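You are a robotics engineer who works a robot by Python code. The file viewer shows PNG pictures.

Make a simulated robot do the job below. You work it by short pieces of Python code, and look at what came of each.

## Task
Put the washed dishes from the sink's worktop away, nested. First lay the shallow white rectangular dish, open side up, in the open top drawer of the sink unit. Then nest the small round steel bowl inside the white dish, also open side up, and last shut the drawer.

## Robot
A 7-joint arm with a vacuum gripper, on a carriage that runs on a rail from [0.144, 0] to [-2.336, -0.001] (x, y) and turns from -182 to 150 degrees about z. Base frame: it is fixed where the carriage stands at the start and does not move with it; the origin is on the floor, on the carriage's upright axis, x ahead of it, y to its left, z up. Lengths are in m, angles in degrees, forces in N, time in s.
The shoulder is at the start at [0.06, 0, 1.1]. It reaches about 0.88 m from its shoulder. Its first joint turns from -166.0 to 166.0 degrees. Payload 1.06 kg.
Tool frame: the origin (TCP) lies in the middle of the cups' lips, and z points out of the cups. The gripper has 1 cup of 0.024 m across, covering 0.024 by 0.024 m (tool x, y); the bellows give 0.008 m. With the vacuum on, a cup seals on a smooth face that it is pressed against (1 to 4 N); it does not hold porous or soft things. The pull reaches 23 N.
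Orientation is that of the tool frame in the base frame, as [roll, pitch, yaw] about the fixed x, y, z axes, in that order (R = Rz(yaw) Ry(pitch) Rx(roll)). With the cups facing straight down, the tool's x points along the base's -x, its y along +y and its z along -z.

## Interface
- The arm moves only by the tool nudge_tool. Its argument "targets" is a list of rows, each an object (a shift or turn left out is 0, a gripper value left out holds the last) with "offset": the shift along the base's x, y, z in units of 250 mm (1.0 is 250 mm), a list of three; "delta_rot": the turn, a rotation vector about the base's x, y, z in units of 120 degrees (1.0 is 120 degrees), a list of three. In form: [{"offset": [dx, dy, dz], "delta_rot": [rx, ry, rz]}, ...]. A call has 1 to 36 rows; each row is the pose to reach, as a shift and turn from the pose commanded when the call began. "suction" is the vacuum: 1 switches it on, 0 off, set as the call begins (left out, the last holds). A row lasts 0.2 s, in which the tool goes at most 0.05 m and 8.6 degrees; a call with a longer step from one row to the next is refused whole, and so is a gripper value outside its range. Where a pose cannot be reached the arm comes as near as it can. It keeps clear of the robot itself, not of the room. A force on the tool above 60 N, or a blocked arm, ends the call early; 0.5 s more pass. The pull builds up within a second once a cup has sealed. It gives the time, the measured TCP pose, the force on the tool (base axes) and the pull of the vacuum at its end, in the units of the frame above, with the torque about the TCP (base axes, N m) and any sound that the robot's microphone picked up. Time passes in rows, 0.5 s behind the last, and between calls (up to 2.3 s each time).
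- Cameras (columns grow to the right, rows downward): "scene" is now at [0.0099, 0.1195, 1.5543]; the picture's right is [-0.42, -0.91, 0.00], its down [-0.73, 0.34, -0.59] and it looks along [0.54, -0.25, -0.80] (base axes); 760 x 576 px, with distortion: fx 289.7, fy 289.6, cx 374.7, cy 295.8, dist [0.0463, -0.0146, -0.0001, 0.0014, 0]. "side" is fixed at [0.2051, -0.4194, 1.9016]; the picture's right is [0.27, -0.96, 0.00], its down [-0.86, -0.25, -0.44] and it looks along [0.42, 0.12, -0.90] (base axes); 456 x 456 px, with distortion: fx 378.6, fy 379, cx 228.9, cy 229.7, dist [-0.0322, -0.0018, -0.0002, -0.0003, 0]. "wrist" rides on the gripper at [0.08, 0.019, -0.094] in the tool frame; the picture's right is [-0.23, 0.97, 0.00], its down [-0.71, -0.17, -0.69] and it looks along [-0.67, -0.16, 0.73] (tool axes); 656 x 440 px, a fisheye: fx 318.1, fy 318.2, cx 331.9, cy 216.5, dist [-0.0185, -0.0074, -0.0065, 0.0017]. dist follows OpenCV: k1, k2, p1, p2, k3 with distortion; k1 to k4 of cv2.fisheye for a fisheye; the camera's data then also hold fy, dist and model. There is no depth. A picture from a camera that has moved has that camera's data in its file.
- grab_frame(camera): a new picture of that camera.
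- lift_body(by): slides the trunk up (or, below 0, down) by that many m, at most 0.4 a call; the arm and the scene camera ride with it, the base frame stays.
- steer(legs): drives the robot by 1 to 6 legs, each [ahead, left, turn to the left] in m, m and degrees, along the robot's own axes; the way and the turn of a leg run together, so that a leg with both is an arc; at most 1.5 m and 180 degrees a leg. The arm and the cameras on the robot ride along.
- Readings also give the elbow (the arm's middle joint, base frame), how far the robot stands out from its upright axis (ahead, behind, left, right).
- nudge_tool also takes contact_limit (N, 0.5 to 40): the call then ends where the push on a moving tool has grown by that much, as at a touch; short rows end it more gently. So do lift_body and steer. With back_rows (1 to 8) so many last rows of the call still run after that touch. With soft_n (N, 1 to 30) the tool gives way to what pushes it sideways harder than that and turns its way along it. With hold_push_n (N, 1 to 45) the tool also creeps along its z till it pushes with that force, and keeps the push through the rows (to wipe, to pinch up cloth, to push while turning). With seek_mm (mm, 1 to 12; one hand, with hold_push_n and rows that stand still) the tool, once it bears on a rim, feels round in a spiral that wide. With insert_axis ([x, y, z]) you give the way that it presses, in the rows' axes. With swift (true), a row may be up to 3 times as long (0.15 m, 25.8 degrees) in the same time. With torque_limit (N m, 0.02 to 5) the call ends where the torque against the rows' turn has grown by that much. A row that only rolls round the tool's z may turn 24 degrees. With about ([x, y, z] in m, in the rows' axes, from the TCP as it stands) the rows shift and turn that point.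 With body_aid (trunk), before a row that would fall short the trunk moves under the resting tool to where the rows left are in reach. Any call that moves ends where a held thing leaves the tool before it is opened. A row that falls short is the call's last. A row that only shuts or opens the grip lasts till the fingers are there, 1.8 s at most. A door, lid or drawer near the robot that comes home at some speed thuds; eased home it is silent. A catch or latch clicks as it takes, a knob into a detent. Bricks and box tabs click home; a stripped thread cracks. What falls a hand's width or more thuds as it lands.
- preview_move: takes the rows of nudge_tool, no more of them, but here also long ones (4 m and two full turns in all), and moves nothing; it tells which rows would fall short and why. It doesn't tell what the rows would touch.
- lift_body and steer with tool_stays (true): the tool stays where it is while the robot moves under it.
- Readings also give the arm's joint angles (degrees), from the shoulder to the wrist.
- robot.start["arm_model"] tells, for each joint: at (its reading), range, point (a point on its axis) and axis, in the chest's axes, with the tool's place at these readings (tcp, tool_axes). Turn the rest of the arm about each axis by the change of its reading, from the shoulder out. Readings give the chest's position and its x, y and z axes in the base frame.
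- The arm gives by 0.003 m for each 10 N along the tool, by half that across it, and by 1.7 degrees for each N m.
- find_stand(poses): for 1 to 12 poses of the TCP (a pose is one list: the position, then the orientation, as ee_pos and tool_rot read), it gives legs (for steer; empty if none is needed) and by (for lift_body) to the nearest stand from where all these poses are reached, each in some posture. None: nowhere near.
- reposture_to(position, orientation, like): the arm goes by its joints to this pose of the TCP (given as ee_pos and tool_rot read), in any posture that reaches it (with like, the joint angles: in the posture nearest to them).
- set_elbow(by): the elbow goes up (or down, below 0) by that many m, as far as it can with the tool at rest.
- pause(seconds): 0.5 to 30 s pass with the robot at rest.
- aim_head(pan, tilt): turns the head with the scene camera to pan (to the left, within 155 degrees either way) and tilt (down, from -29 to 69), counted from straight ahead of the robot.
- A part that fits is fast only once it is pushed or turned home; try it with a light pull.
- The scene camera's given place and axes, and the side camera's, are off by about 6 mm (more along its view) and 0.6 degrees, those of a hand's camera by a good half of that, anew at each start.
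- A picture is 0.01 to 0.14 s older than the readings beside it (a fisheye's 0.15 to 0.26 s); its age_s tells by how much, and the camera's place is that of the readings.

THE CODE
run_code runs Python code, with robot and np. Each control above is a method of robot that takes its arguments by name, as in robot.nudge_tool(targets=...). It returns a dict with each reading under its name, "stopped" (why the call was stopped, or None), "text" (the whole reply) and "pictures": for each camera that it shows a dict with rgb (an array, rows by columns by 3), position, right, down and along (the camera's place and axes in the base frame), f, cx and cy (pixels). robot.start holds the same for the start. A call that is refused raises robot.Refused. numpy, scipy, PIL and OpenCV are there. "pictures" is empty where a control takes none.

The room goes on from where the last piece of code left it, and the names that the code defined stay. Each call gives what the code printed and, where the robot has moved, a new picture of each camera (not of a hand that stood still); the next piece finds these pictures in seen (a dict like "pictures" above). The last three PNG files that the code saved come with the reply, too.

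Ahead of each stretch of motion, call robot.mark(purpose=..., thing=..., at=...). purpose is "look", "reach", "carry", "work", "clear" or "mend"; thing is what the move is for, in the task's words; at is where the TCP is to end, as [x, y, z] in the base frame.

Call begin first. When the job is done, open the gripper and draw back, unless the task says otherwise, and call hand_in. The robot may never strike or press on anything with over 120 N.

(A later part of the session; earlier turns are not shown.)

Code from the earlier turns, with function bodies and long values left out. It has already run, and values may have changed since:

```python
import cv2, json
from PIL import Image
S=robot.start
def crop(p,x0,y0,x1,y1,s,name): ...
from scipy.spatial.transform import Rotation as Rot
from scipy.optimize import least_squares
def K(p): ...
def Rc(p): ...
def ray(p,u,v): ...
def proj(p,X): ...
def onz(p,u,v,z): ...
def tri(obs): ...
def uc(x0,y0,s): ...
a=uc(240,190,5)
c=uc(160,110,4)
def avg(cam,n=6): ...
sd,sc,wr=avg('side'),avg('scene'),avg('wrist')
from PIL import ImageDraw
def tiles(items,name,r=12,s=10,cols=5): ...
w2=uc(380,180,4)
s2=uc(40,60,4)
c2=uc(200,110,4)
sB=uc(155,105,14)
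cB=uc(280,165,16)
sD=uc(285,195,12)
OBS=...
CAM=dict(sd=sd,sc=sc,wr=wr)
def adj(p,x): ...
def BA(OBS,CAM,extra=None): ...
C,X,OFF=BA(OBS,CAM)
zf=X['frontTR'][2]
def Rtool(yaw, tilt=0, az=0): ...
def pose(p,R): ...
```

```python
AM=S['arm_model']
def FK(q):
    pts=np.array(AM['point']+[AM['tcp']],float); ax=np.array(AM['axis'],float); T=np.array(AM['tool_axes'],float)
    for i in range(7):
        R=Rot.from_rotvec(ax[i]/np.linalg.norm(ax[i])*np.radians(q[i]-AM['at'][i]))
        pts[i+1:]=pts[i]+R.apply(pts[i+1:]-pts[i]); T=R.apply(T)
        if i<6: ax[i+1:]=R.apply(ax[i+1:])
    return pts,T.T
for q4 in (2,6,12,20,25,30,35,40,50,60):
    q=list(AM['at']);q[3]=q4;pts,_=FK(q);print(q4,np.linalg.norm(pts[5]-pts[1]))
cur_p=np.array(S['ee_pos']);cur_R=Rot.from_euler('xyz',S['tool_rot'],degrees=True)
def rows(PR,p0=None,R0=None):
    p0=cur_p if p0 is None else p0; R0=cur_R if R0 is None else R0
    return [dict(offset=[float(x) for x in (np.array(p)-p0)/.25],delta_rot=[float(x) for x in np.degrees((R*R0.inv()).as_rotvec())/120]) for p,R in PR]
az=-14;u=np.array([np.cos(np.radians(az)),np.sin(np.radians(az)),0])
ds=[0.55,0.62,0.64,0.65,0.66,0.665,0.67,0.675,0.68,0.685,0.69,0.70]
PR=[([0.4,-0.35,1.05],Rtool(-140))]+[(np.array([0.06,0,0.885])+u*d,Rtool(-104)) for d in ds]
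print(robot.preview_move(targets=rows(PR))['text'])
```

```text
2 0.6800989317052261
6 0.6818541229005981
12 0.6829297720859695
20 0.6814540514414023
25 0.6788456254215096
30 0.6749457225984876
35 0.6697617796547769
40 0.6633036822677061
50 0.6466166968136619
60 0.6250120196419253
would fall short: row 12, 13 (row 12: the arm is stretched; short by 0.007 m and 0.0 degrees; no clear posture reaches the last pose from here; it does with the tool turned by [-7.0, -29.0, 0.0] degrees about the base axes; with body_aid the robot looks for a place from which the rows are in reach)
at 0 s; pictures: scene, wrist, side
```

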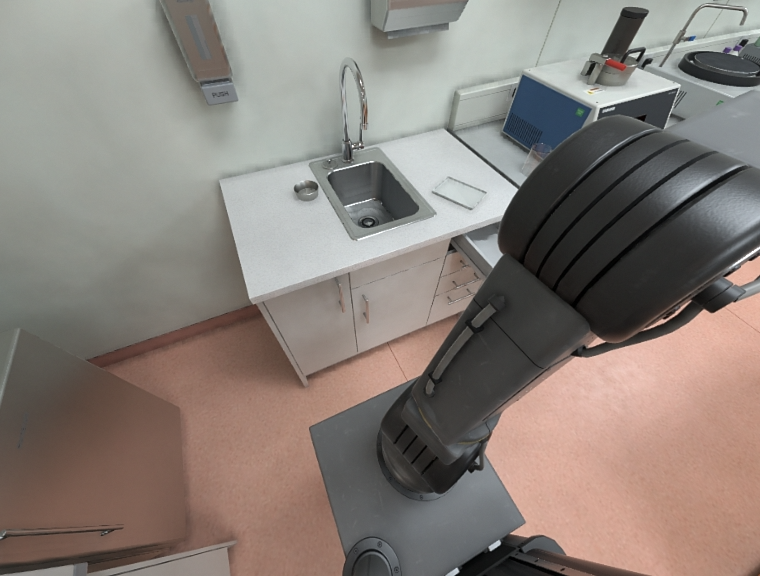

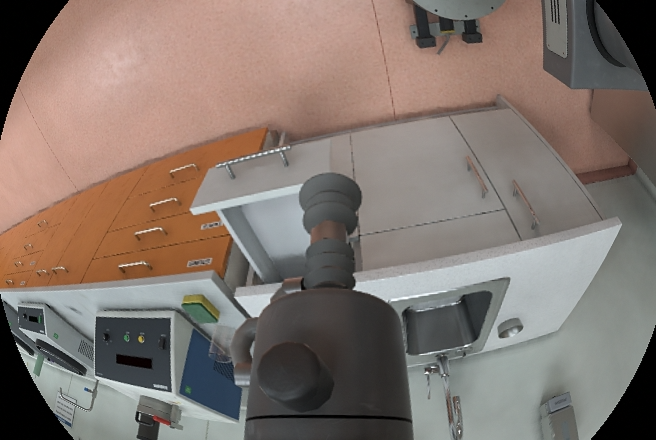

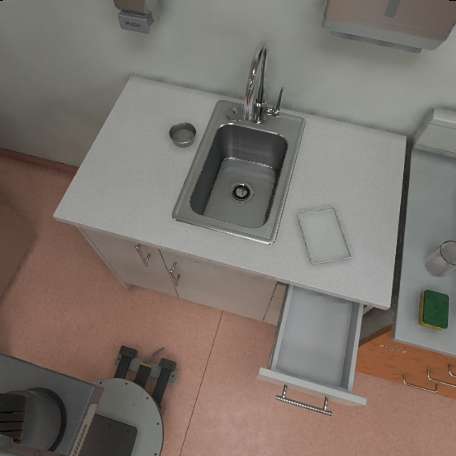

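```python
robot.mark(purpose='reach',thing='shallow white rectangular dish',at=[0.738,-0.558,0.887])
r=robot.steer(legs=[[0.144,0,-25]]); print(r['text'])
```

```text
t: 2.0
ee_pos: [0.0499, -0.4157, 1.1742]
tool_rot: [179.9, -0.1, 154.8]
force: [0.2, 0.1, 0.3]
ft_torque: [-0.02, 0.01, 0.02]
pull: 0.1
joint angles: [71.1, 6.1, -15.1, 98.8, 1.7, 75.3, -86.5]
elbow: [0.1776, -0.0959, 1.4278]
trunk travel left (down, up): [-0.507, 0.083]
robot x, y, heading: [0.1427, -0.0014, -25.1]
stands out: [0.246, 2.481, 0.218, 1.257]
chest position: [0.1394, -0.0007, 1.1001]
chest axes: [[0.9045, -0.4264, 0.0002], [0.4264, 0.9045, -0.0002], [-0.0001, 0.0002, 1.0]]
head pan, tilt: [-24.8, 53.6]
at 2 s; pictures: scene, wrist, side
```

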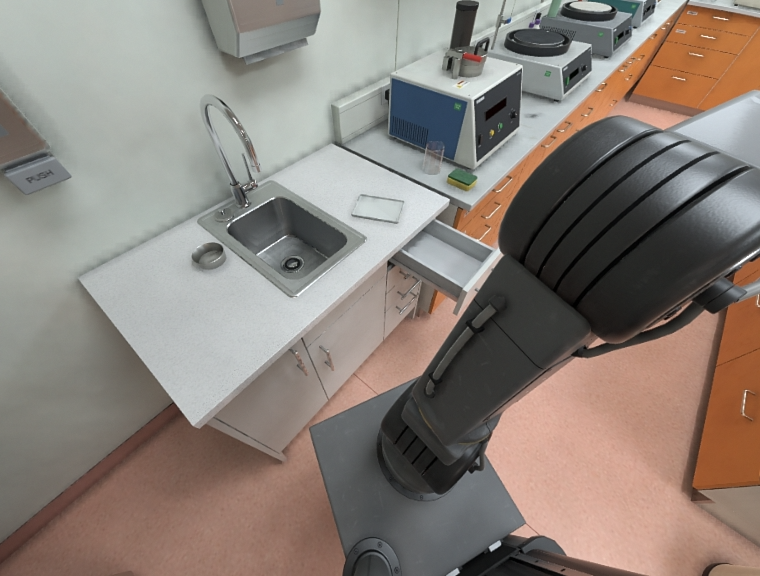

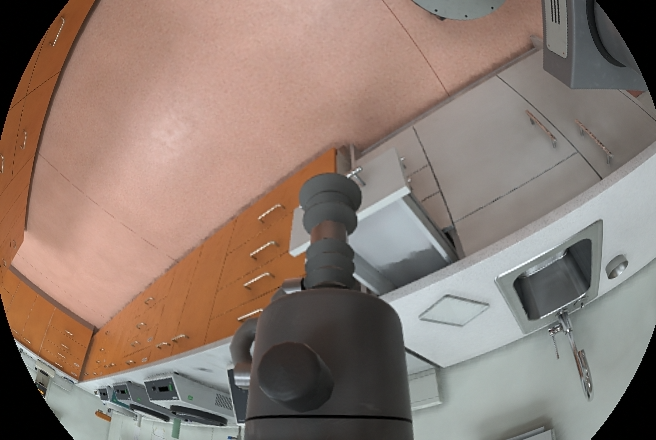

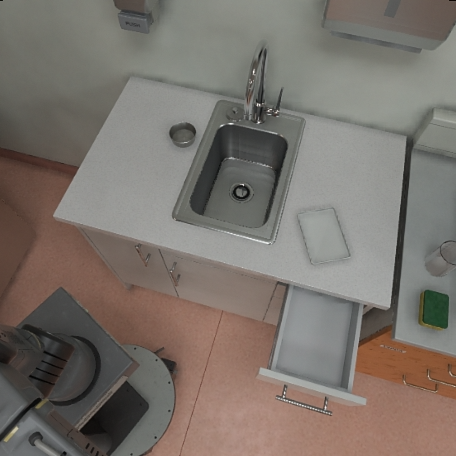

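```python
last=r
sc1,wr1=avg('scene'),avg('wrist')
crop(sc1,340,180,510,320,7,'a.png')
crop(wr1,280,130,500,340,5,'b.png')
crop(sd,250,270,380,425,7,'c.png')
```

```text
at 2 s; pictures: a.png, b.png, c.png
```

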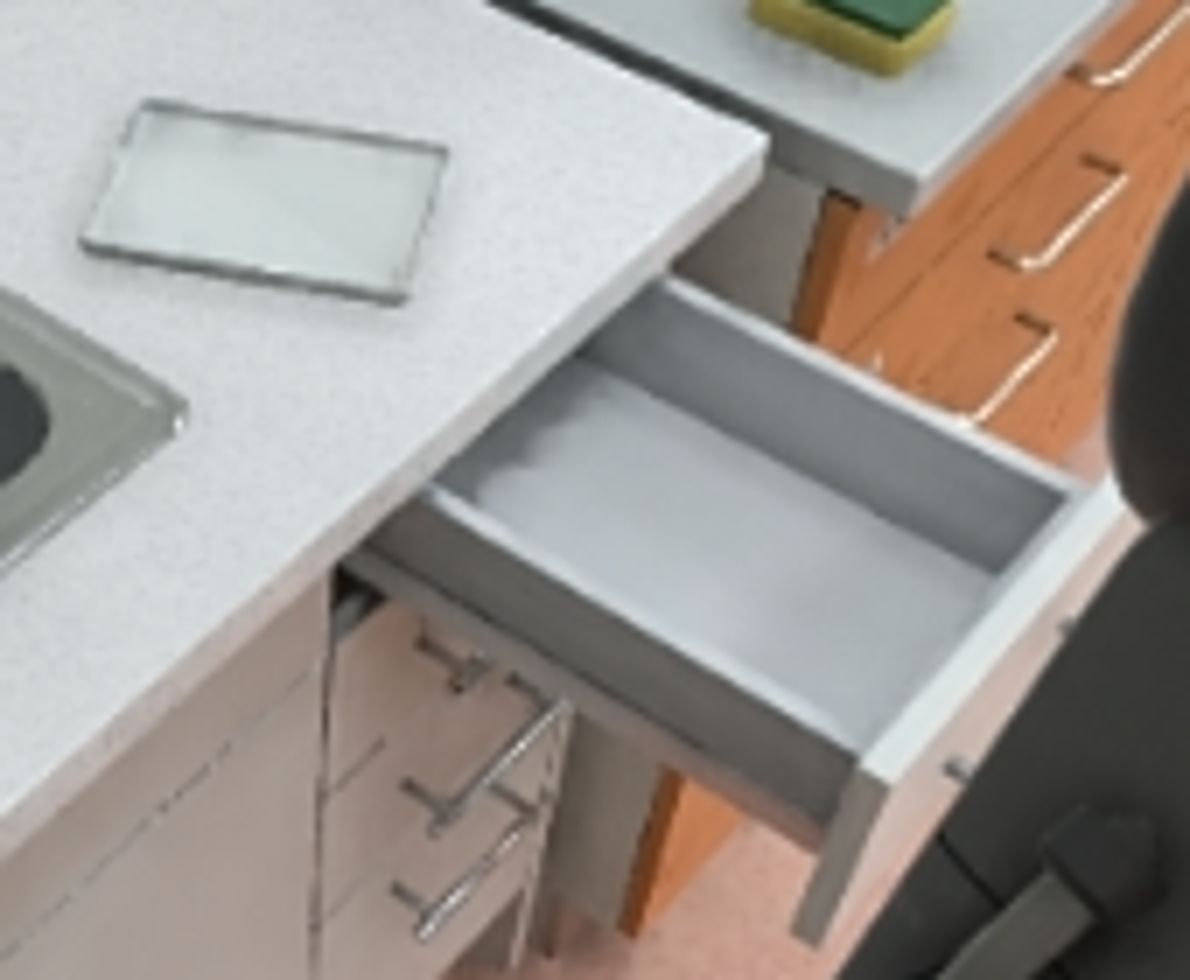

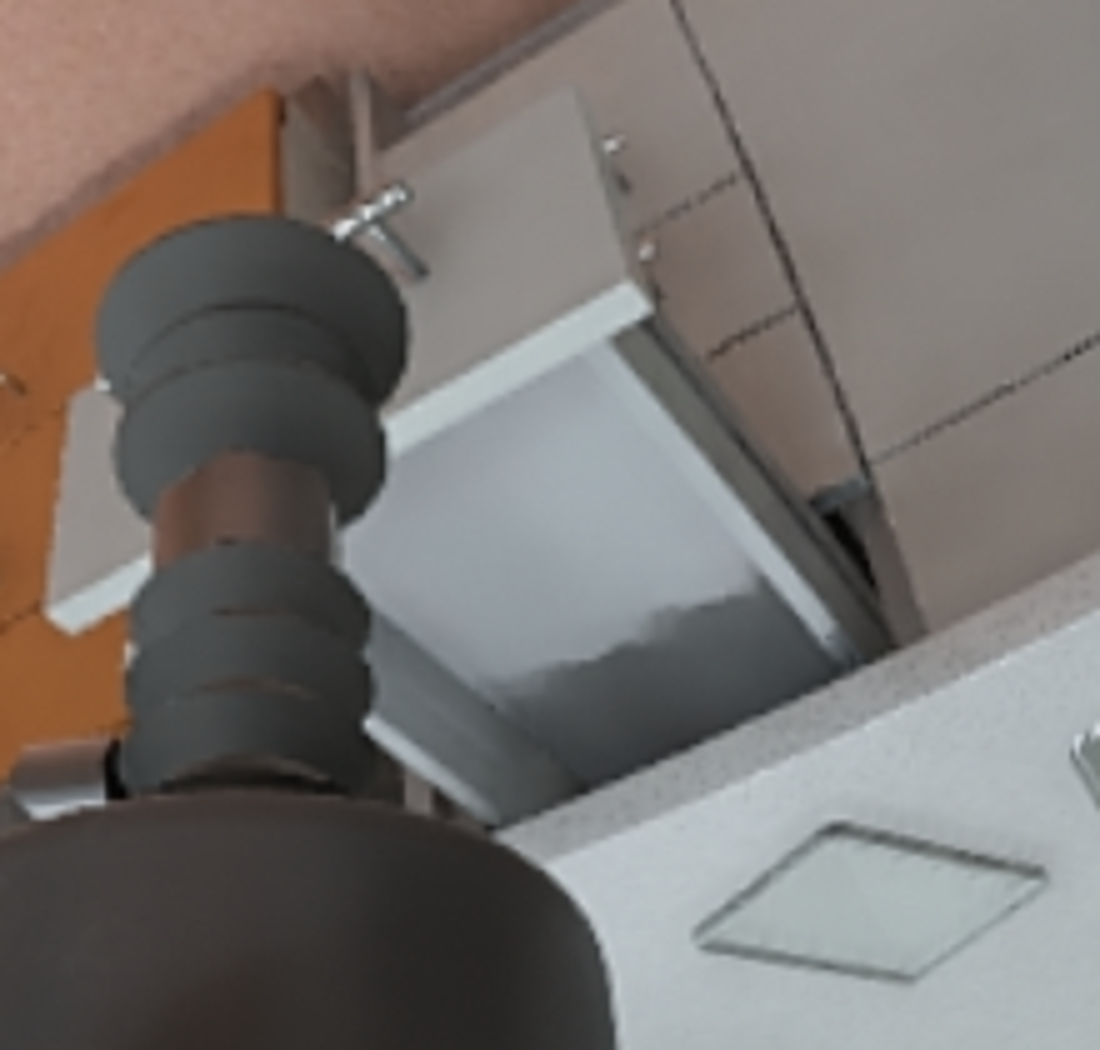

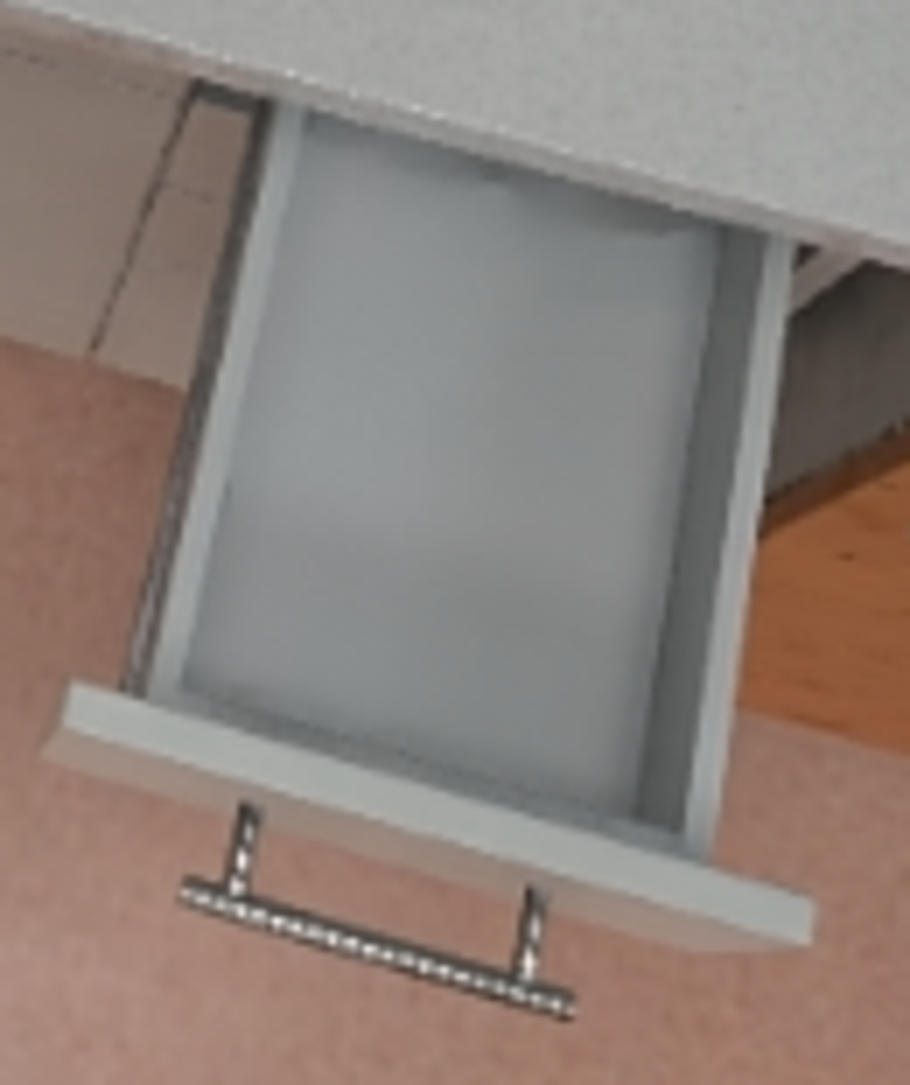

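```python
c3=uc(340,180,7);w3=uc(280,130,5);s3=uc(250,270,7)
CAM.update(sc1=sc1,wr1=wr1)
OBS['d1']+=[('sc1',c3(79,240)),('wr1',w3(1050,879))]
OBS['d2']+=[('sc1',c3(146,99)),('wr1',w3(912,983))]
OBS['d3']+=[('sc1',c3(450,148)),('wr1',w3(692,944))]
OBS['d4']+=[('sc1',c3(410,297)),('wr1',w3(832,828))]
OBS['FR']+=[('sc1',c3(769,136))]
OBS['frontTR']+=[('wr1',w3(44,608))];OBS['frontTRb']+=[('wr1',w3(68,636))]
OBS['frontTL']=[('sd',s3(59,724)),('sc1',c3(889,785)),('wr1',w3(632,278))]
OBS['frontTLb']=[('sd',s3(73,680)),('sc1',c3(858,763)),('wr1',w3(657,310))]
OBS['frontBL']=[('sd',s3(42,752)),('sc1',c3(818,950)),('wr1',w3(572,85))]
OBS['postL']+=[('sc1',c3(948,764)),('wr1',w3(423,275))]
OBS['inRf']=[('sd',s3(686,832)),('sc1',c3(1066,494))]
OBS['inLf']=[('sd',s3(180,682)),('sc1',c3(853,728))]
C,X,OFF=BA(OBS,CAM)
for z in (0.73,0.74,0.75):
    print(z,onz(C['sd'],*s3(636,810),z),onz(C['sd'],*s3(716,240),z),onz(C['sc1'],*c3(990,573),z),onz(C['sc1'],*c3(620,378),z))
D=np.array([X[k] for k in('d1','d2','d3','d4')]);print(D.mean(0)); L=(D[0]-D[3]+D[1]-D[2])/2;W=(D[0]-D[1]+D[3]-D[2])/2
print(np.linalg.norm(L),np.linalg.norm(W),np.degrees(np.arctan2(L[1],L[0])),np.degrees(np.arctan2(W[1],W[0]))-90)
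```

```text
30.496117473263368 [[ 0.0043 -0.0016  0.0066  0.0028  0.0025 -0.0044]
 [ 0.0002  0.0008  0.0065 -0.0134 -0.0026 -0.0064]
 [ 0.0016  0.0019 -0.0002 -0.0086 -0.0033  0.001 ]]
d1 [ 0.7959 -0.4714  0.8901] [0.2, 0.4, 0.6, 0.4]
d2 [ 0.8451 -0.574   0.8945] [0.2, 0.2, 0.3, 0.3]
d3 [ 0.6994 -0.6485  0.892 ] [0.2, 0.4, 0.2, 0.3]
d4 [ 0.6461 -0.5451  0.8899] [0.1, 0.4, 0.4, 0.5]
FR [ 0.5864 -0.7759  0.8816] [0.3, 0.5, 0.3]
FL [0.5848 0.2416 0.8817] [0.4, 0.8, 0.2]
FLb [0.587  0.2436 0.8512] [0.1, 0.1, 0.1]
BL [1.2005 0.2433 0.8822] [0.1, 0.3, 0.7]
BR [ 1.2046 -0.7786  0.8817] [0.1, 0.2]
T [ 0.6261 -0.0676  0.7067] [0.1, 0.1]
foot [ 0.6297  0.238  -0.0006] [0.7, 0.7]
doorb [ 0.6243 -0.0653  0.1751] [0.1, 0.2]
h1t [ 0.5874 -0.0184  0.8106] [0.4, 0.8, 0.3]
h1b [ 0.5857 -0.0164  0.6407] [0.1, 0.1]
h2t [ 0.586  -0.1115  0.6681] [0.2, 0.7, 0.6]
h2b [ 0.5882 -0.1109  0.4906] [0.1, 0.1]
frontTR [ 0.3277 -0.756   0.8441] [0.3, 0.6, 0.4]
frontTRb [ 0.3415 -0.7541  0.85  ] [0.3, 0.2, 0.3]
hR [ 0.2878 -0.6921  0.7807] [0.5, 0.4]
hL [ 0.2875 -0.5369  0.7846] [0.1, 0.1]
postR [ 0.3237 -0.6701  0.783 ] [0.3, 0.2]
postL [ 0.3244 -0.5561  0.7815] [0.2, 0.7, 0.3, 0.6]
bowl [ 0.9795 -0.0436  0.9109] [0.1, 0.0, 0.1]
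drain [ 0.928  -0.2669  0.7149] [0.4, 0.4]
plug [ 1.1308 -0.1844  0.9033] [0.6, 0.7, 0.3]
spout [ 0.9419 -0.2679  1.0838] [0.4, 0.4]
frontTL [ 0.3267 -0.4731  0.8456] [0.1, 0.2, 0.1]
frontTLb [ 0.3429 -0.4732  0.8477] [0.3, 0.2, 0.3]
frontBL [ 0.3282 -0.475   0.7122] [0.1, 0.5, 0.2]
inRf [ 0.3576 -0.714   0.8145] [0.1, 0.2]
inLf [ 0.3591 -0.5155  0.8164] [0.6, 0.7]
0.73 [ 0.3715 -0.7155  0.73  ] [ 0.6194 -0.7127  0.73  ] [ 0.3793 -0.7284  0.73  ] [ 0.6177 -0.7274  0.73  ]
0.74 [ 0.3701 -0.713   0.74  ] [ 0.6159 -0.7102  0.74  ] [ 0.3771 -0.7182  0.74  ] [ 0.6126 -0.7173  0.74  ]
0.75 [ 0.3687 -0.7105  0.75  ] [ 0.6124 -0.7077  0.75  ] [ 0.3749 -0.7081  0.75  ] [ 0.6075 -0.7071  0.75  ]
[ 0.7466 -0.5597  0.8916]
0.16523980562993146 0.11513159640005347 26.628481152703948 26.4523998314113
at 2 s; pictures: none, as the robot has not moved
```

```python
from scipy.interpolate import PchipInterpolator
from scipy.spatial.transform import Slerp
def sync(r):
    global cur_p,cur_R,last
    last=r;cur_p=np.array(r['ee_pos']);cur_R=Rot.from_euler('xyz',r['tool_rot'],degrees=True)
sync(last)
def shoulder(): return np.array(last['chest position'])+0.06*np.array(last['chest axes'][0])
def wd(p,R): return np.linalg.norm(np.array(p)-0.198*R.as_matrix()[:,2]-shoulder())
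def path(W,v=0.046,w=8.0,acc=3,dec=4):
    P=np.array([cur_p]+[x[0] for x in W],float);Rs=[cur_R]+[x[1] for x in W]
    RV=np.array([(R*cur_R.inv()).as_rotvec() for R in Rs])
    s=np.r_[0,np.cumsum([max(np.linalg.norm(P[i+1]-P[i])/v,np.degrees((Rs[i+1]*Rs[i].inv()).magnitude())/w,1e-3) for i in range(len(W))])]
    f=PchipInterpolator(s,np.c_[P,RV]);ss=np.linspace(0,s[-1],400);Y=f(ss);RR=Rot.from_rotvec(Y[:,3:])
    c=np.r_[0,np.cumsum(np.maximum(np.linalg.norm(np.diff(Y[:,:3],axis=0),axis=1)/v,np.degrees((RR[1:]*RR[:-1].inv()).magnitude())/w)+1e-9)]
    n=1
    while True:
        sp=np.minimum(1,np.minimum(np.arange(1,n+1)/acc,np.arange(n,0,-1)/dec))
        if sp.sum()>=c[-1]:break
        n+=1
    Y=f(np.interp(np.cumsum(sp)/sp.sum()*c[-1],c,ss))
    return [(y[:3],Rot.from_rotvec(y[3:])*cur_R) for y in Y]
def prev(PR):
    t=robot.preview_move(targets=rows(PR))['text'];print(len(PR),'rows; max wrist dist',round(max(wd(*x) for x in PR),4),t);return t
def go(PR,**k):
    global cur_p,cur_R,last
    r=robot.nudge_tool(targets=rows(PR),**k);print(r['text'])
    if r['stopped']: sync(r)
    else: last=r;cur_p,cur_R=np.array(PR[-1][0]),PR[-1][1]
    print('cmd',cur_p,cur_R.as_euler('xyz',degrees=True));return r
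Rd=Rtool(-115,27,-44)
PR=path([([0.42,-0.48,1.09],Rtool(-158,12,-60)),([0.743,-0.559,0.925],Rd)])
t=prev(PR)
```

```text
19 rows; max wrist dist 0.6753 every row is in reach
at 2 s; pictures: scene, wrist, side
```

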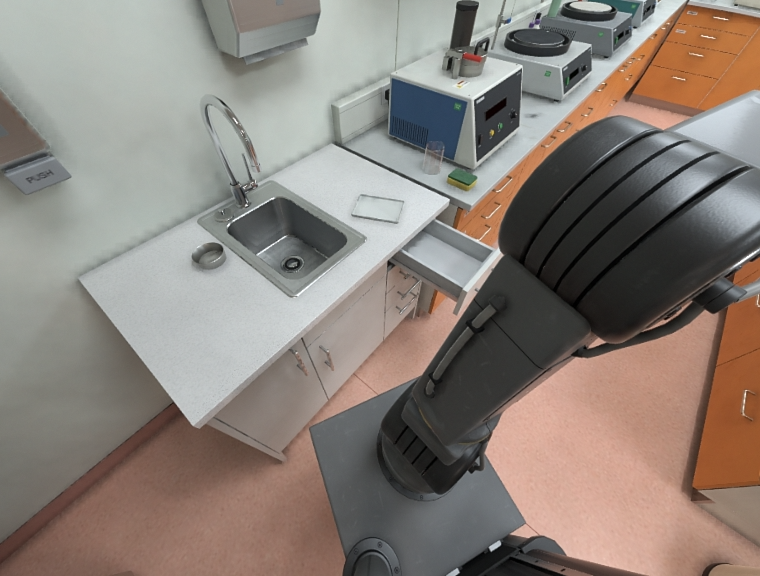

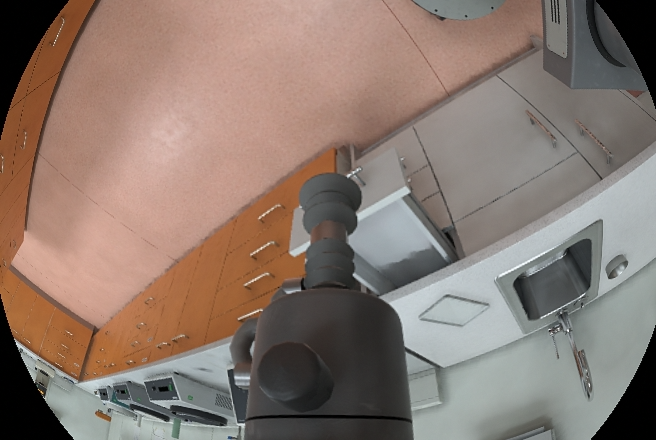

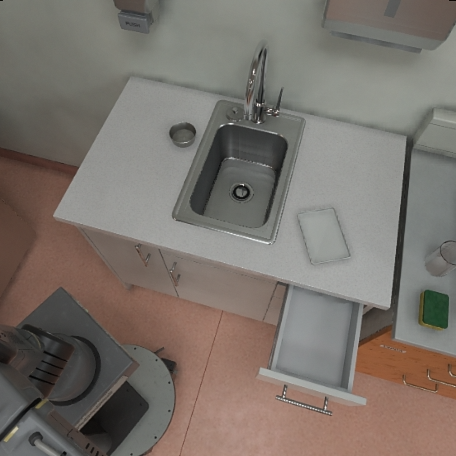

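```python
robot.mark(purpose='reach',thing='shallow white rectangular dish',at=[0.743,-0.559,0.887])
r=go(PR)
```

```text
t: 6.2
ee_pos: [0.7435, -0.5592, 0.9271]
tool_rot: [-154.4, -8.5, -116.8]
force: [0.7, 0.3, 0.1]
ft_torque: [-0.02, 0.0, 0.0]
pull: 0.2
joint angles: [22.5, 75.3, 13.7, 29.0, -15.3, 49.6, -105.3]
elbow: [0.4234, -0.2628, 1.1488]
joints allow a turn about the tool's z of: [290.0, -70.0]
trunk travel left (down, up): [-0.507, 0.083]
robot x, y, heading: [0.143, -0.0014, -25.2]
stands out: [0.796, 2.481, 0.219, 1.258]
chest position: [0.1396, -0.0008, 1.1001]
chest axes: [[0.9044, -0.4268, 0.0002], [0.4268, 0.9044, 0.0], [-0.0002, 0.0001, 1.0]]
head pan, tilt: [-24.8, 53.6]
cmd [ 0.743 -0.559  0.925] [-154.2768   -8.4997 -116.9441]
at 6 s; pictures: scene, wrist, side
```

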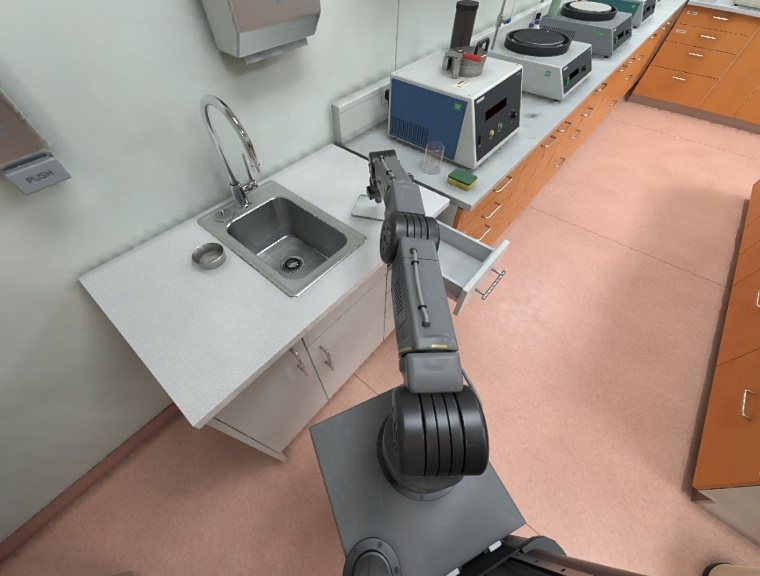

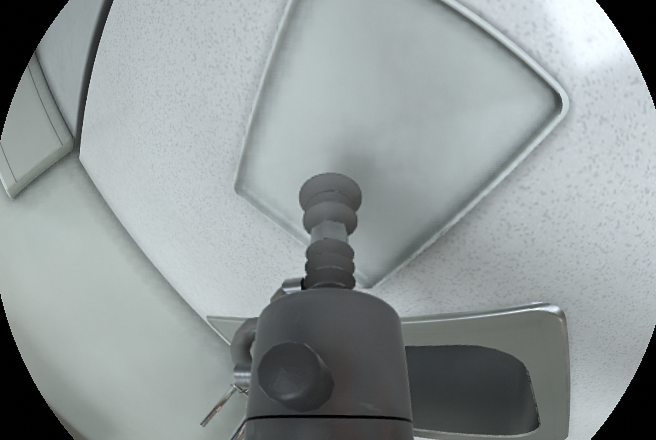

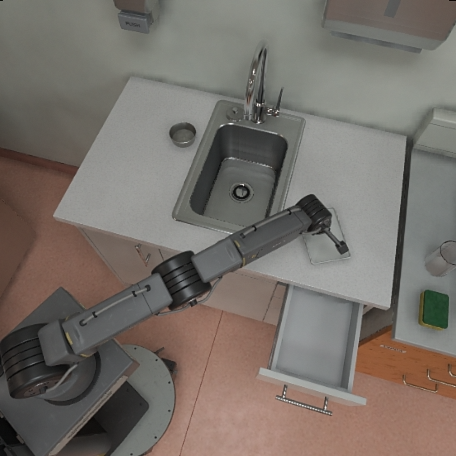

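```python
wr2=avg('wrist',3);sd2=avg('side',3)
print(proj(wr2,last['ee_pos']),proj(adj(wr2,OFF[2]),last['ee_pos']))
def ortho(p,z,cx,cy,half=0.13,res=0.0003,name='o.png',marks=()):
    n=int(2*half/res);g=(np.arange(n)-n/2+.5)*res
    XX,YY=np.meshgrid(cx-g,cy-g,indexing='ij')
    uv=proj(p,np.c_[XX.ravel(),YY.ravel(),np.full(n*n,z)]).reshape(n,n,2).astype(np.float32)
    im=Image.fromarray(cv2.remap(p['rgb'],uv[...,0],uv[...,1],cv2.INTER_CUBIC));d=ImageDraw.Draw(im)
    for x in np.arange(np.ceil((cx-half)/.02)*.02,cx+half,.02):
        v=(cx-x)/res+n/2;d.line([0,v,10,v],fill=(255,255,0));d.text((12,v-5),'%.2f'%x,fill=(255,0,0))
    for y in np.arange(np.ceil((cy-half)/.02)*.02,cy+half,.02):
        u=(cy-y)/res+n/2;d.line([u,0,u,10],fill=(255,255,0));d.text((u-12,12),'%.2f'%y,fill=(255,0,0))
    for m in marks:
        u=(cy-m[1])/res+n/2;v=(cx-m[0])/res+n/2;d.ellipse([u-2,v-2,u+2,v+2],fill=(255,0,0))
    im.save(name)
    return lambda u,v:np.array([cx-(v-n/2)*res,cy-(u-n/2)*res])
o=ortho(wr2,0.892,0.745,-0.56,0.15,name='a.png',marks=list(D)+[cur_p])
crop(sd2,270,180,370,280,9,'b.png')
crop(wr2,210,0,600,330,3,'c.png')
```

```text
[[331.2949 202.0476]] [[328.314  194.4444]]
at 6 s; pictures: a.png, b.png, c.png
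```

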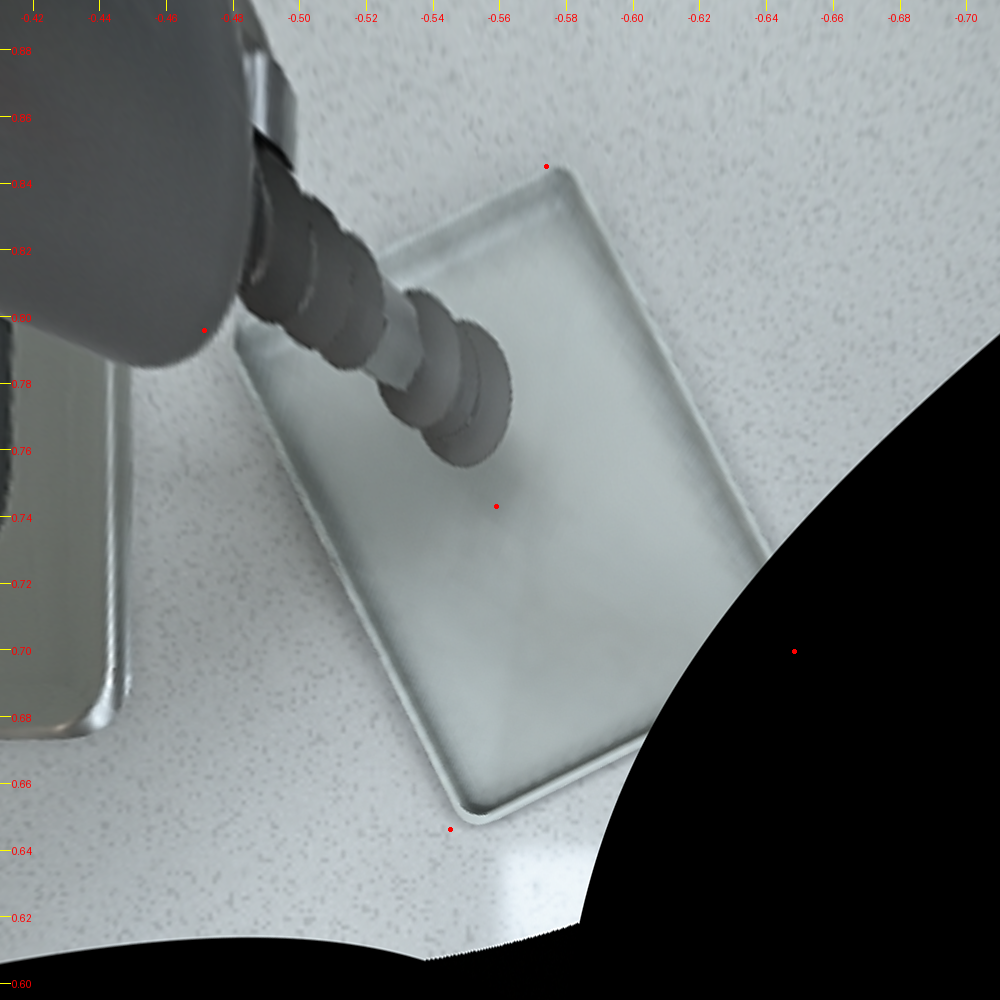

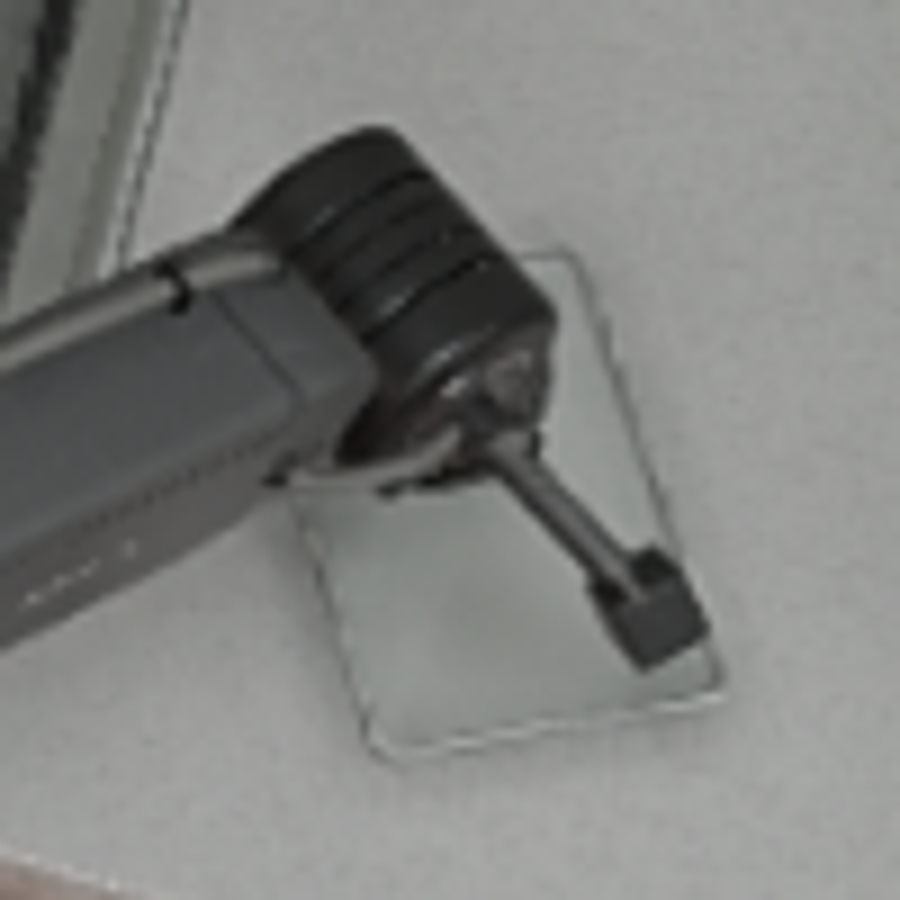

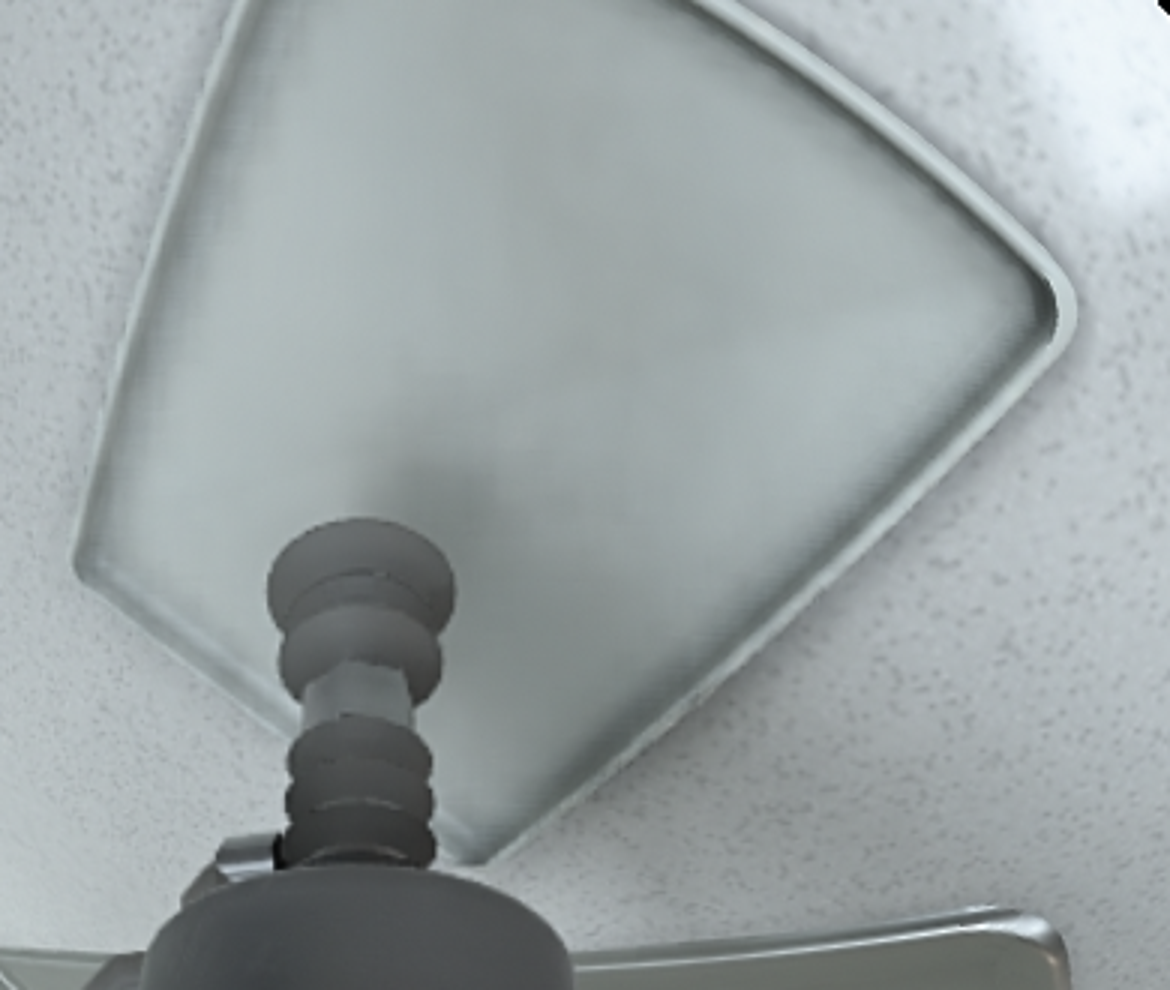

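```python
def line(p,R,n):
    sl=Slerp([0,1],Rot.concatenate([cur_R,R]));return [(cur_p+(np.array(p)-cur_p)*t,sl(t)) for t in np.arange(1,n+1)/n]
PR=line([0.7455,-0.5618,0.873],Rtool(-115,27.5,-44),12)
print(max(wd(*x) for x in PR))
robot.mark(purpose='reach',thing='shallow white rectangular dish',at=[0.745,-0.561,0.885])
r=go(PR,suction=1,contact_limit=4)
```

```text
0.6792586878439183
t: 9.0
ee_pos: [0.7445, -0.5619, 0.8875]
tool_rot: [-153.8, -8.7, -116.9]
force: [0.1, 0.0, 1.5]
ft_torque: [0.02, 0.04, -0.02]
pull: 0.0
joint angles: [22.0, 81.1, 13.5, 24.3, -15.4, 47.8, -105.9]
elbow: [0.428, -0.2641, 1.1179]
joints allow a turn about the tool's z of: [290.0, -70.0]
trunk travel left (down, up): [-0.508, 0.082]
robot x, y, heading: [0.1431, -0.0014, -25.2]
stands out: [0.797, 2.481, 0.219, 1.258]
chest position: [0.1397, -0.0008, 1.1]
chest axes: [[0.9044, -0.4268, 0.0002], [0.4268, 0.9044, -0.0001], [-0.0001, 0.0001, 1.0]]
head pan, tilt: [-24.8, 53.6]
stopped in row 12: the force on the tool changed by as much as was asked; the commanded pose now lies on the row's line, as far along as the tool got
cmd [ 0.7445 -0.5619  0.8875] [-153.8   -8.7 -116.9]
at 9 s; pictures: scene, wrist, side
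```

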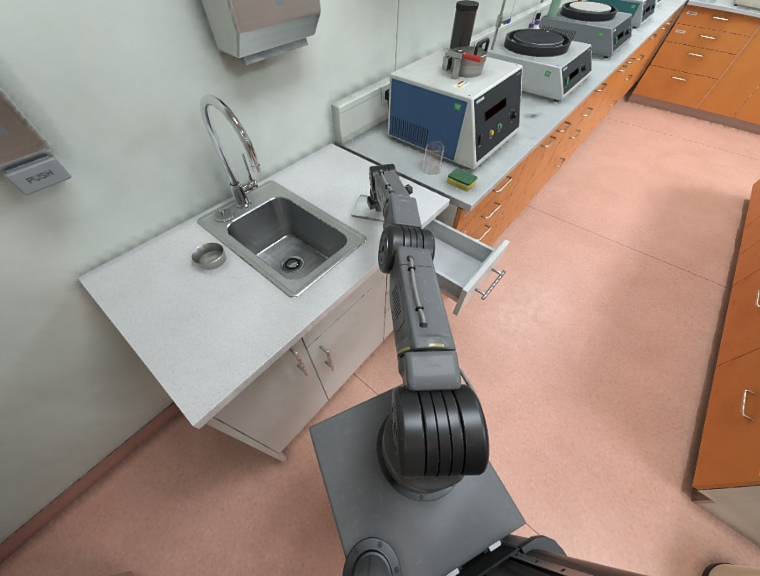

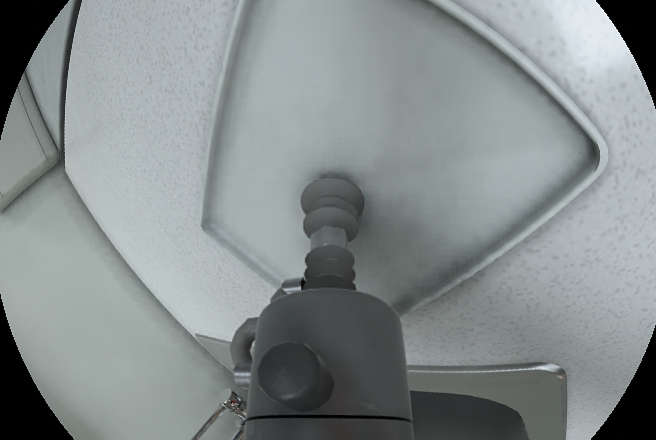

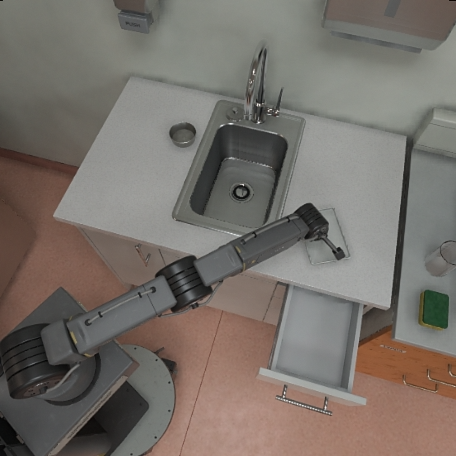

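```python
wr3=seen['wrist']
A0=cur_p.copy();A1=np.array([0.640,-0.532,A0[2]])
def dragpose(s,A0,A1,t0,yaw,az):
    t=np.degrees(np.arcsin(np.sin(np.radians(t0))*(1-s)))
    p=A0+(A1-A0)*s;p[2]-=0.012*np.sin(np.radians(t0))*s
    return p,Rtool(yaw,t,az)
PR=[dragpose(s,A0,A1,27.5,-115,-44) for s in (0.0,0.03,0.08,0.15,0.23,0.31,0.39,0.46,0.5)]
print([round(wd(*x),4) for x in PR])
robot.mark(purpose='work',thing='shallow white rectangular dish',at=[float(x) for x in PR[-1][0]])
r=go(PR,hold_push_n=5);sync(r)
ortho(robot.grab_frame(camera='wrist')['pictures']['wrist'],0.892,0.70,-0.54,0.15,name='a.png',marks=list(D)+[cur_p])
```

```text
[np.float64(0.6776), np.float64(0.6774), np.float64(0.6771), np.float64(0.6767), np.float64(0.6763), np.float64(0.676), np.float64(0.6757), np.float64(0.6754), np.float64(0.6753)]
t: 11.2
ee_pos: [0.6952, -0.5484, 0.8784]
tool_rot: [-167.2, -4.3, -115.7]
force: [0.7, -0.9, 6.2]
ft_torque: [0.19, 0.08, -0.03]
pull: 23.2
joint angles: [24.3, 80.0, 14.0, 25.2, -14.3, 62.1, -108.2]
elbow: [0.4152, -0.2752, 1.1227]
joints allow a turn about the tool's z of: [290.0, -60.0]
trunk travel left (down, up): [-0.508, 0.082]
robot x, y, heading: [0.1431, -0.0014, -25.2]
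stands out: [0.757, 2.481, 0.218, 1.258]
chest position: [0.1395, -0.0006, 1.1001]
chest axes: [[0.9044, -0.4267, 0.0004], [0.4267, 0.9044, -0.0001], [-0.0003, 0.0003, 1.0]]
head pan, tilt: [-24.8, 53.6]
cmd [ 0.6923 -0.547   0.8847] [-167.3547   -4.3107 -115.4779]
at 11 s; pictures: scene, wrist, side, a.png
```

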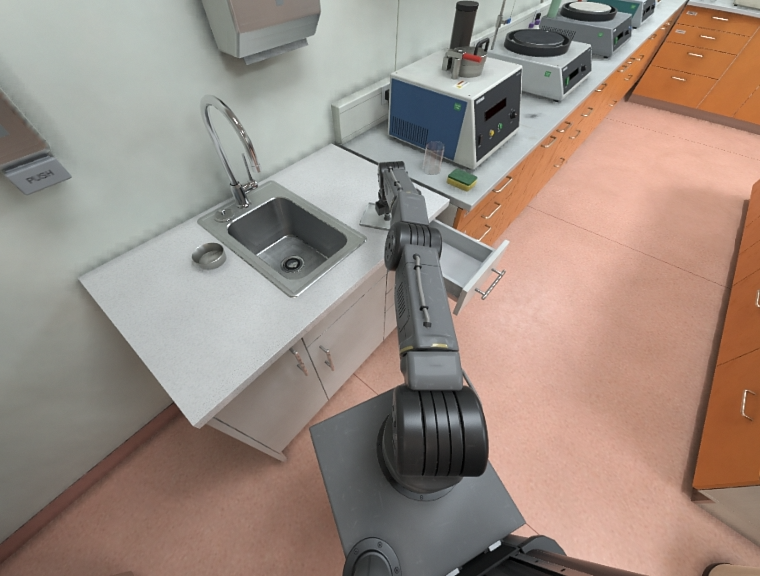

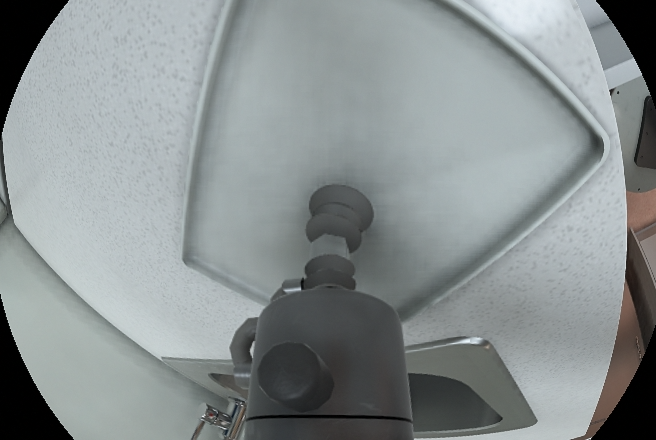

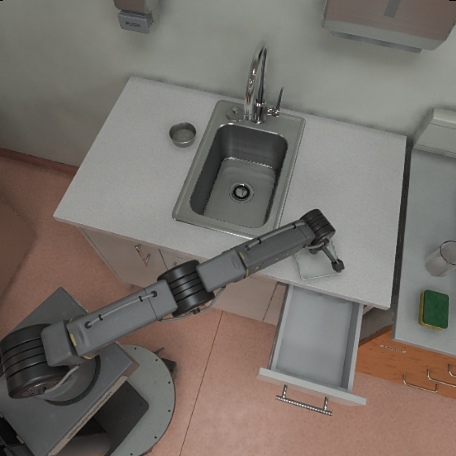

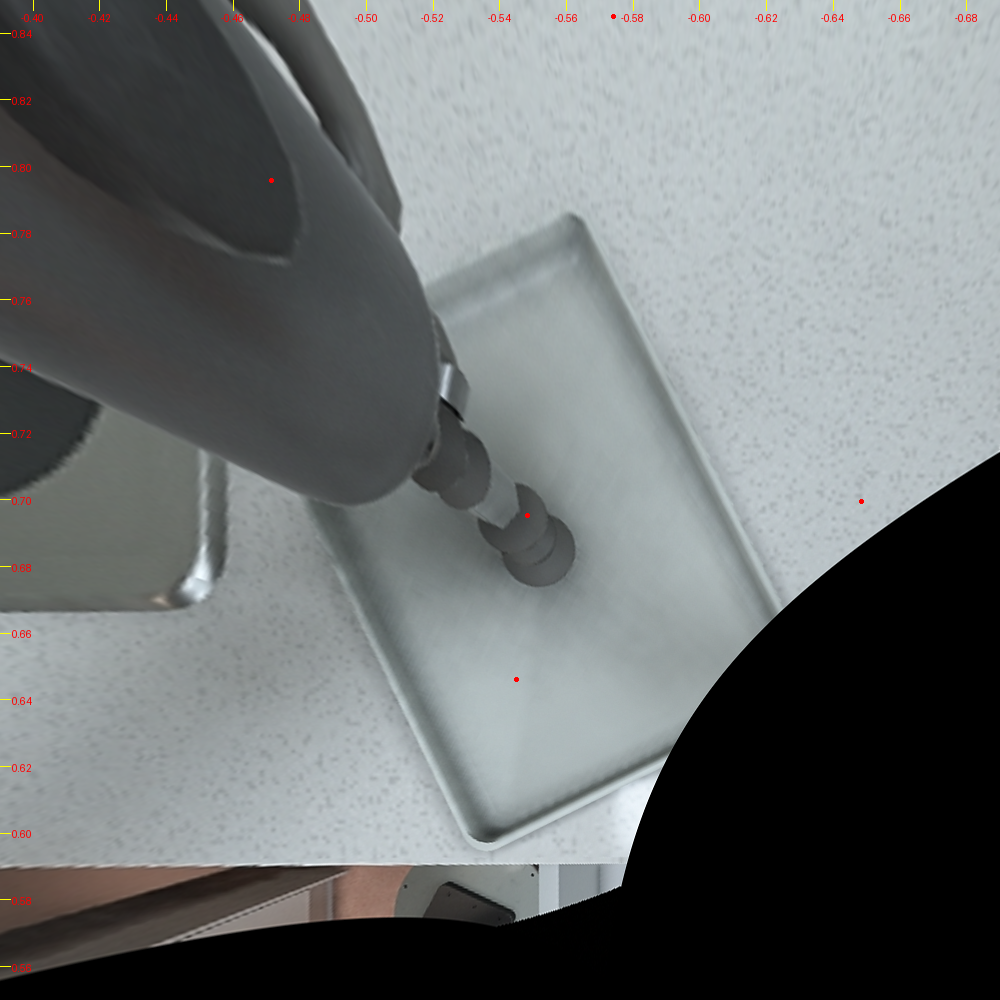

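```python
PR=path([([0.688,-0.548,0.915],Rtool(-116,12,-44)),([0.60,-0.575,0.935],Rtool(-126,5,-44)),([0.472,-0.614,0.905],Rtool(-141.5))],v=0.035,w=6)
t=prev(PR)
if t.startswith('every'):
    robot.mark(purpose='carry',thing='shallow white rectangular dish',at=[0.472,-0.614,0.742])
    r=go(PR)
```

```text
11 rows; max wrist dist 0.6785 every row is in reach
t: 13.9
ee_pos: [0.4722, -0.6152, 0.9001]
tool_rot: [179.8, -0.1, -141.3]
force: [1.0, -0.6, -0.9]
ft_torque: [0.08, 0.08, 0.0]
pull: 22.2
joint angles: [43.6, 66.1, 9.8, 47.7, -9.8, 66.9, -99.6]
elbow: [0.3136, -0.3177, 1.2027]
joints allow a turn about the tool's z of: [290.0, -80.0]
trunk travel left (down, up): [-0.508, 0.082]
robot x, y, heading: [0.1431, -0.0014, -25.2]
stands out: [0.616, 2.481, 0.218, 1.258]
chest position: [0.1399, -0.001, 1.1001]
chest axes: [[0.9044, -0.4267, -0.0001], [0.4267, 0.9044, 0.0], [0.0, -0.0001, 1.0]]
head pan, tilt: [-24.8, 53.6]
cmd [ 0.472 -0.614  0.905] [-180.     0.  -141.5]
at 14 s; pictures: scene, wrist, side
```

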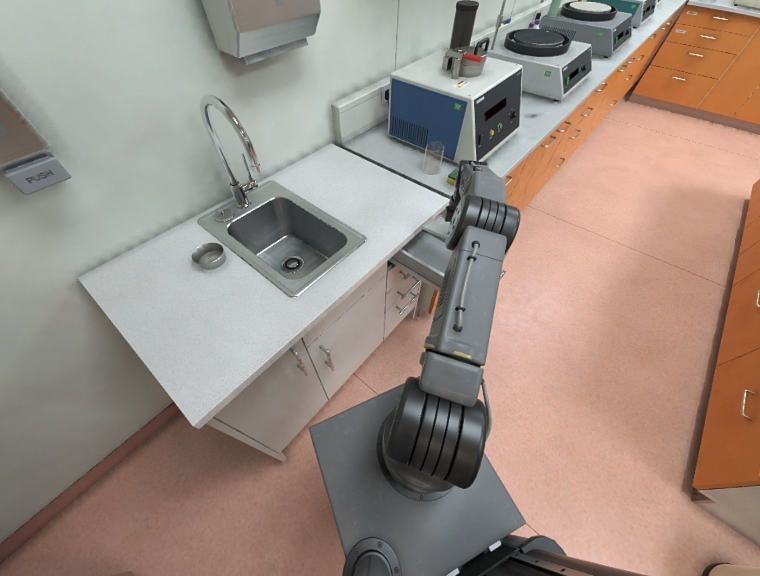

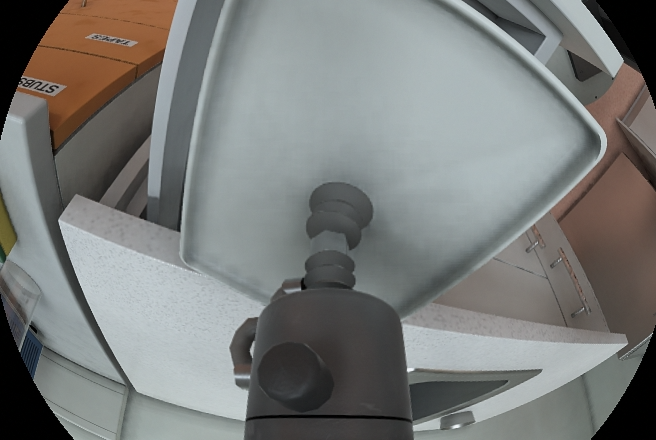

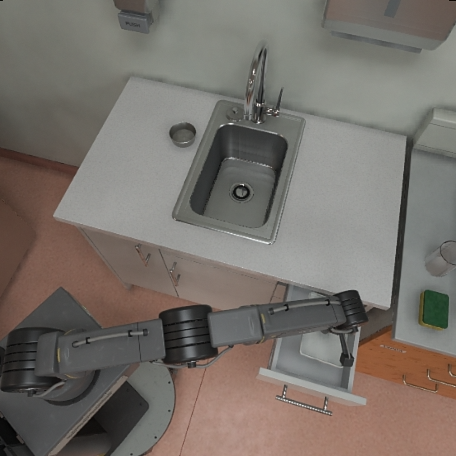

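```python
sync(r)
wr4=avg('wrist',3)
WOFF=np.array([0.0006,0.0012,0,-0.005,-0.002,0])
w=adj(wr4,WOFF)
print('FR',onz(w,59,220,0.882),'edge',onz(w,150,258,0.882),onz(w,450,331,0.882),'FRb',onz(w,76,194,0.852))
print('right wall inner top',onz(w,160,190,0.816),onz(w,175,70,0.816),'inLf',onz(w,547,35,0.816),'frontTL',onz(w,624,58,0.848),onz(w,612,79,0.848))
ortho(w,0.816,0.47,-0.61,0.2,res=0.0004,name='a.png',marks=[cur_p,X['inLf'],X['inRf']])
crop(avg('side',3),250,270,380,425,7,'c.png')
```

```text
FR [ 0.5804 -0.7731  0.882 ] edge [ 0.5812 -0.6942  0.882 ] [ 0.5785 -0.4502  0.882 ] FRb [ 0.5836 -0.7762  0.852 ]
right wall inner top [ 0.5855 -0.7128  0.816 ] [ 0.4823 -0.7151  0.816 ] inLf [ 0.3541 -0.5196  0.816 ] frontTL [ 0.3253 -0.4807  0.848 ] [ 0.3451 -0.48    0.848 ]
at 14 s; pictures: a.png, c.png
```

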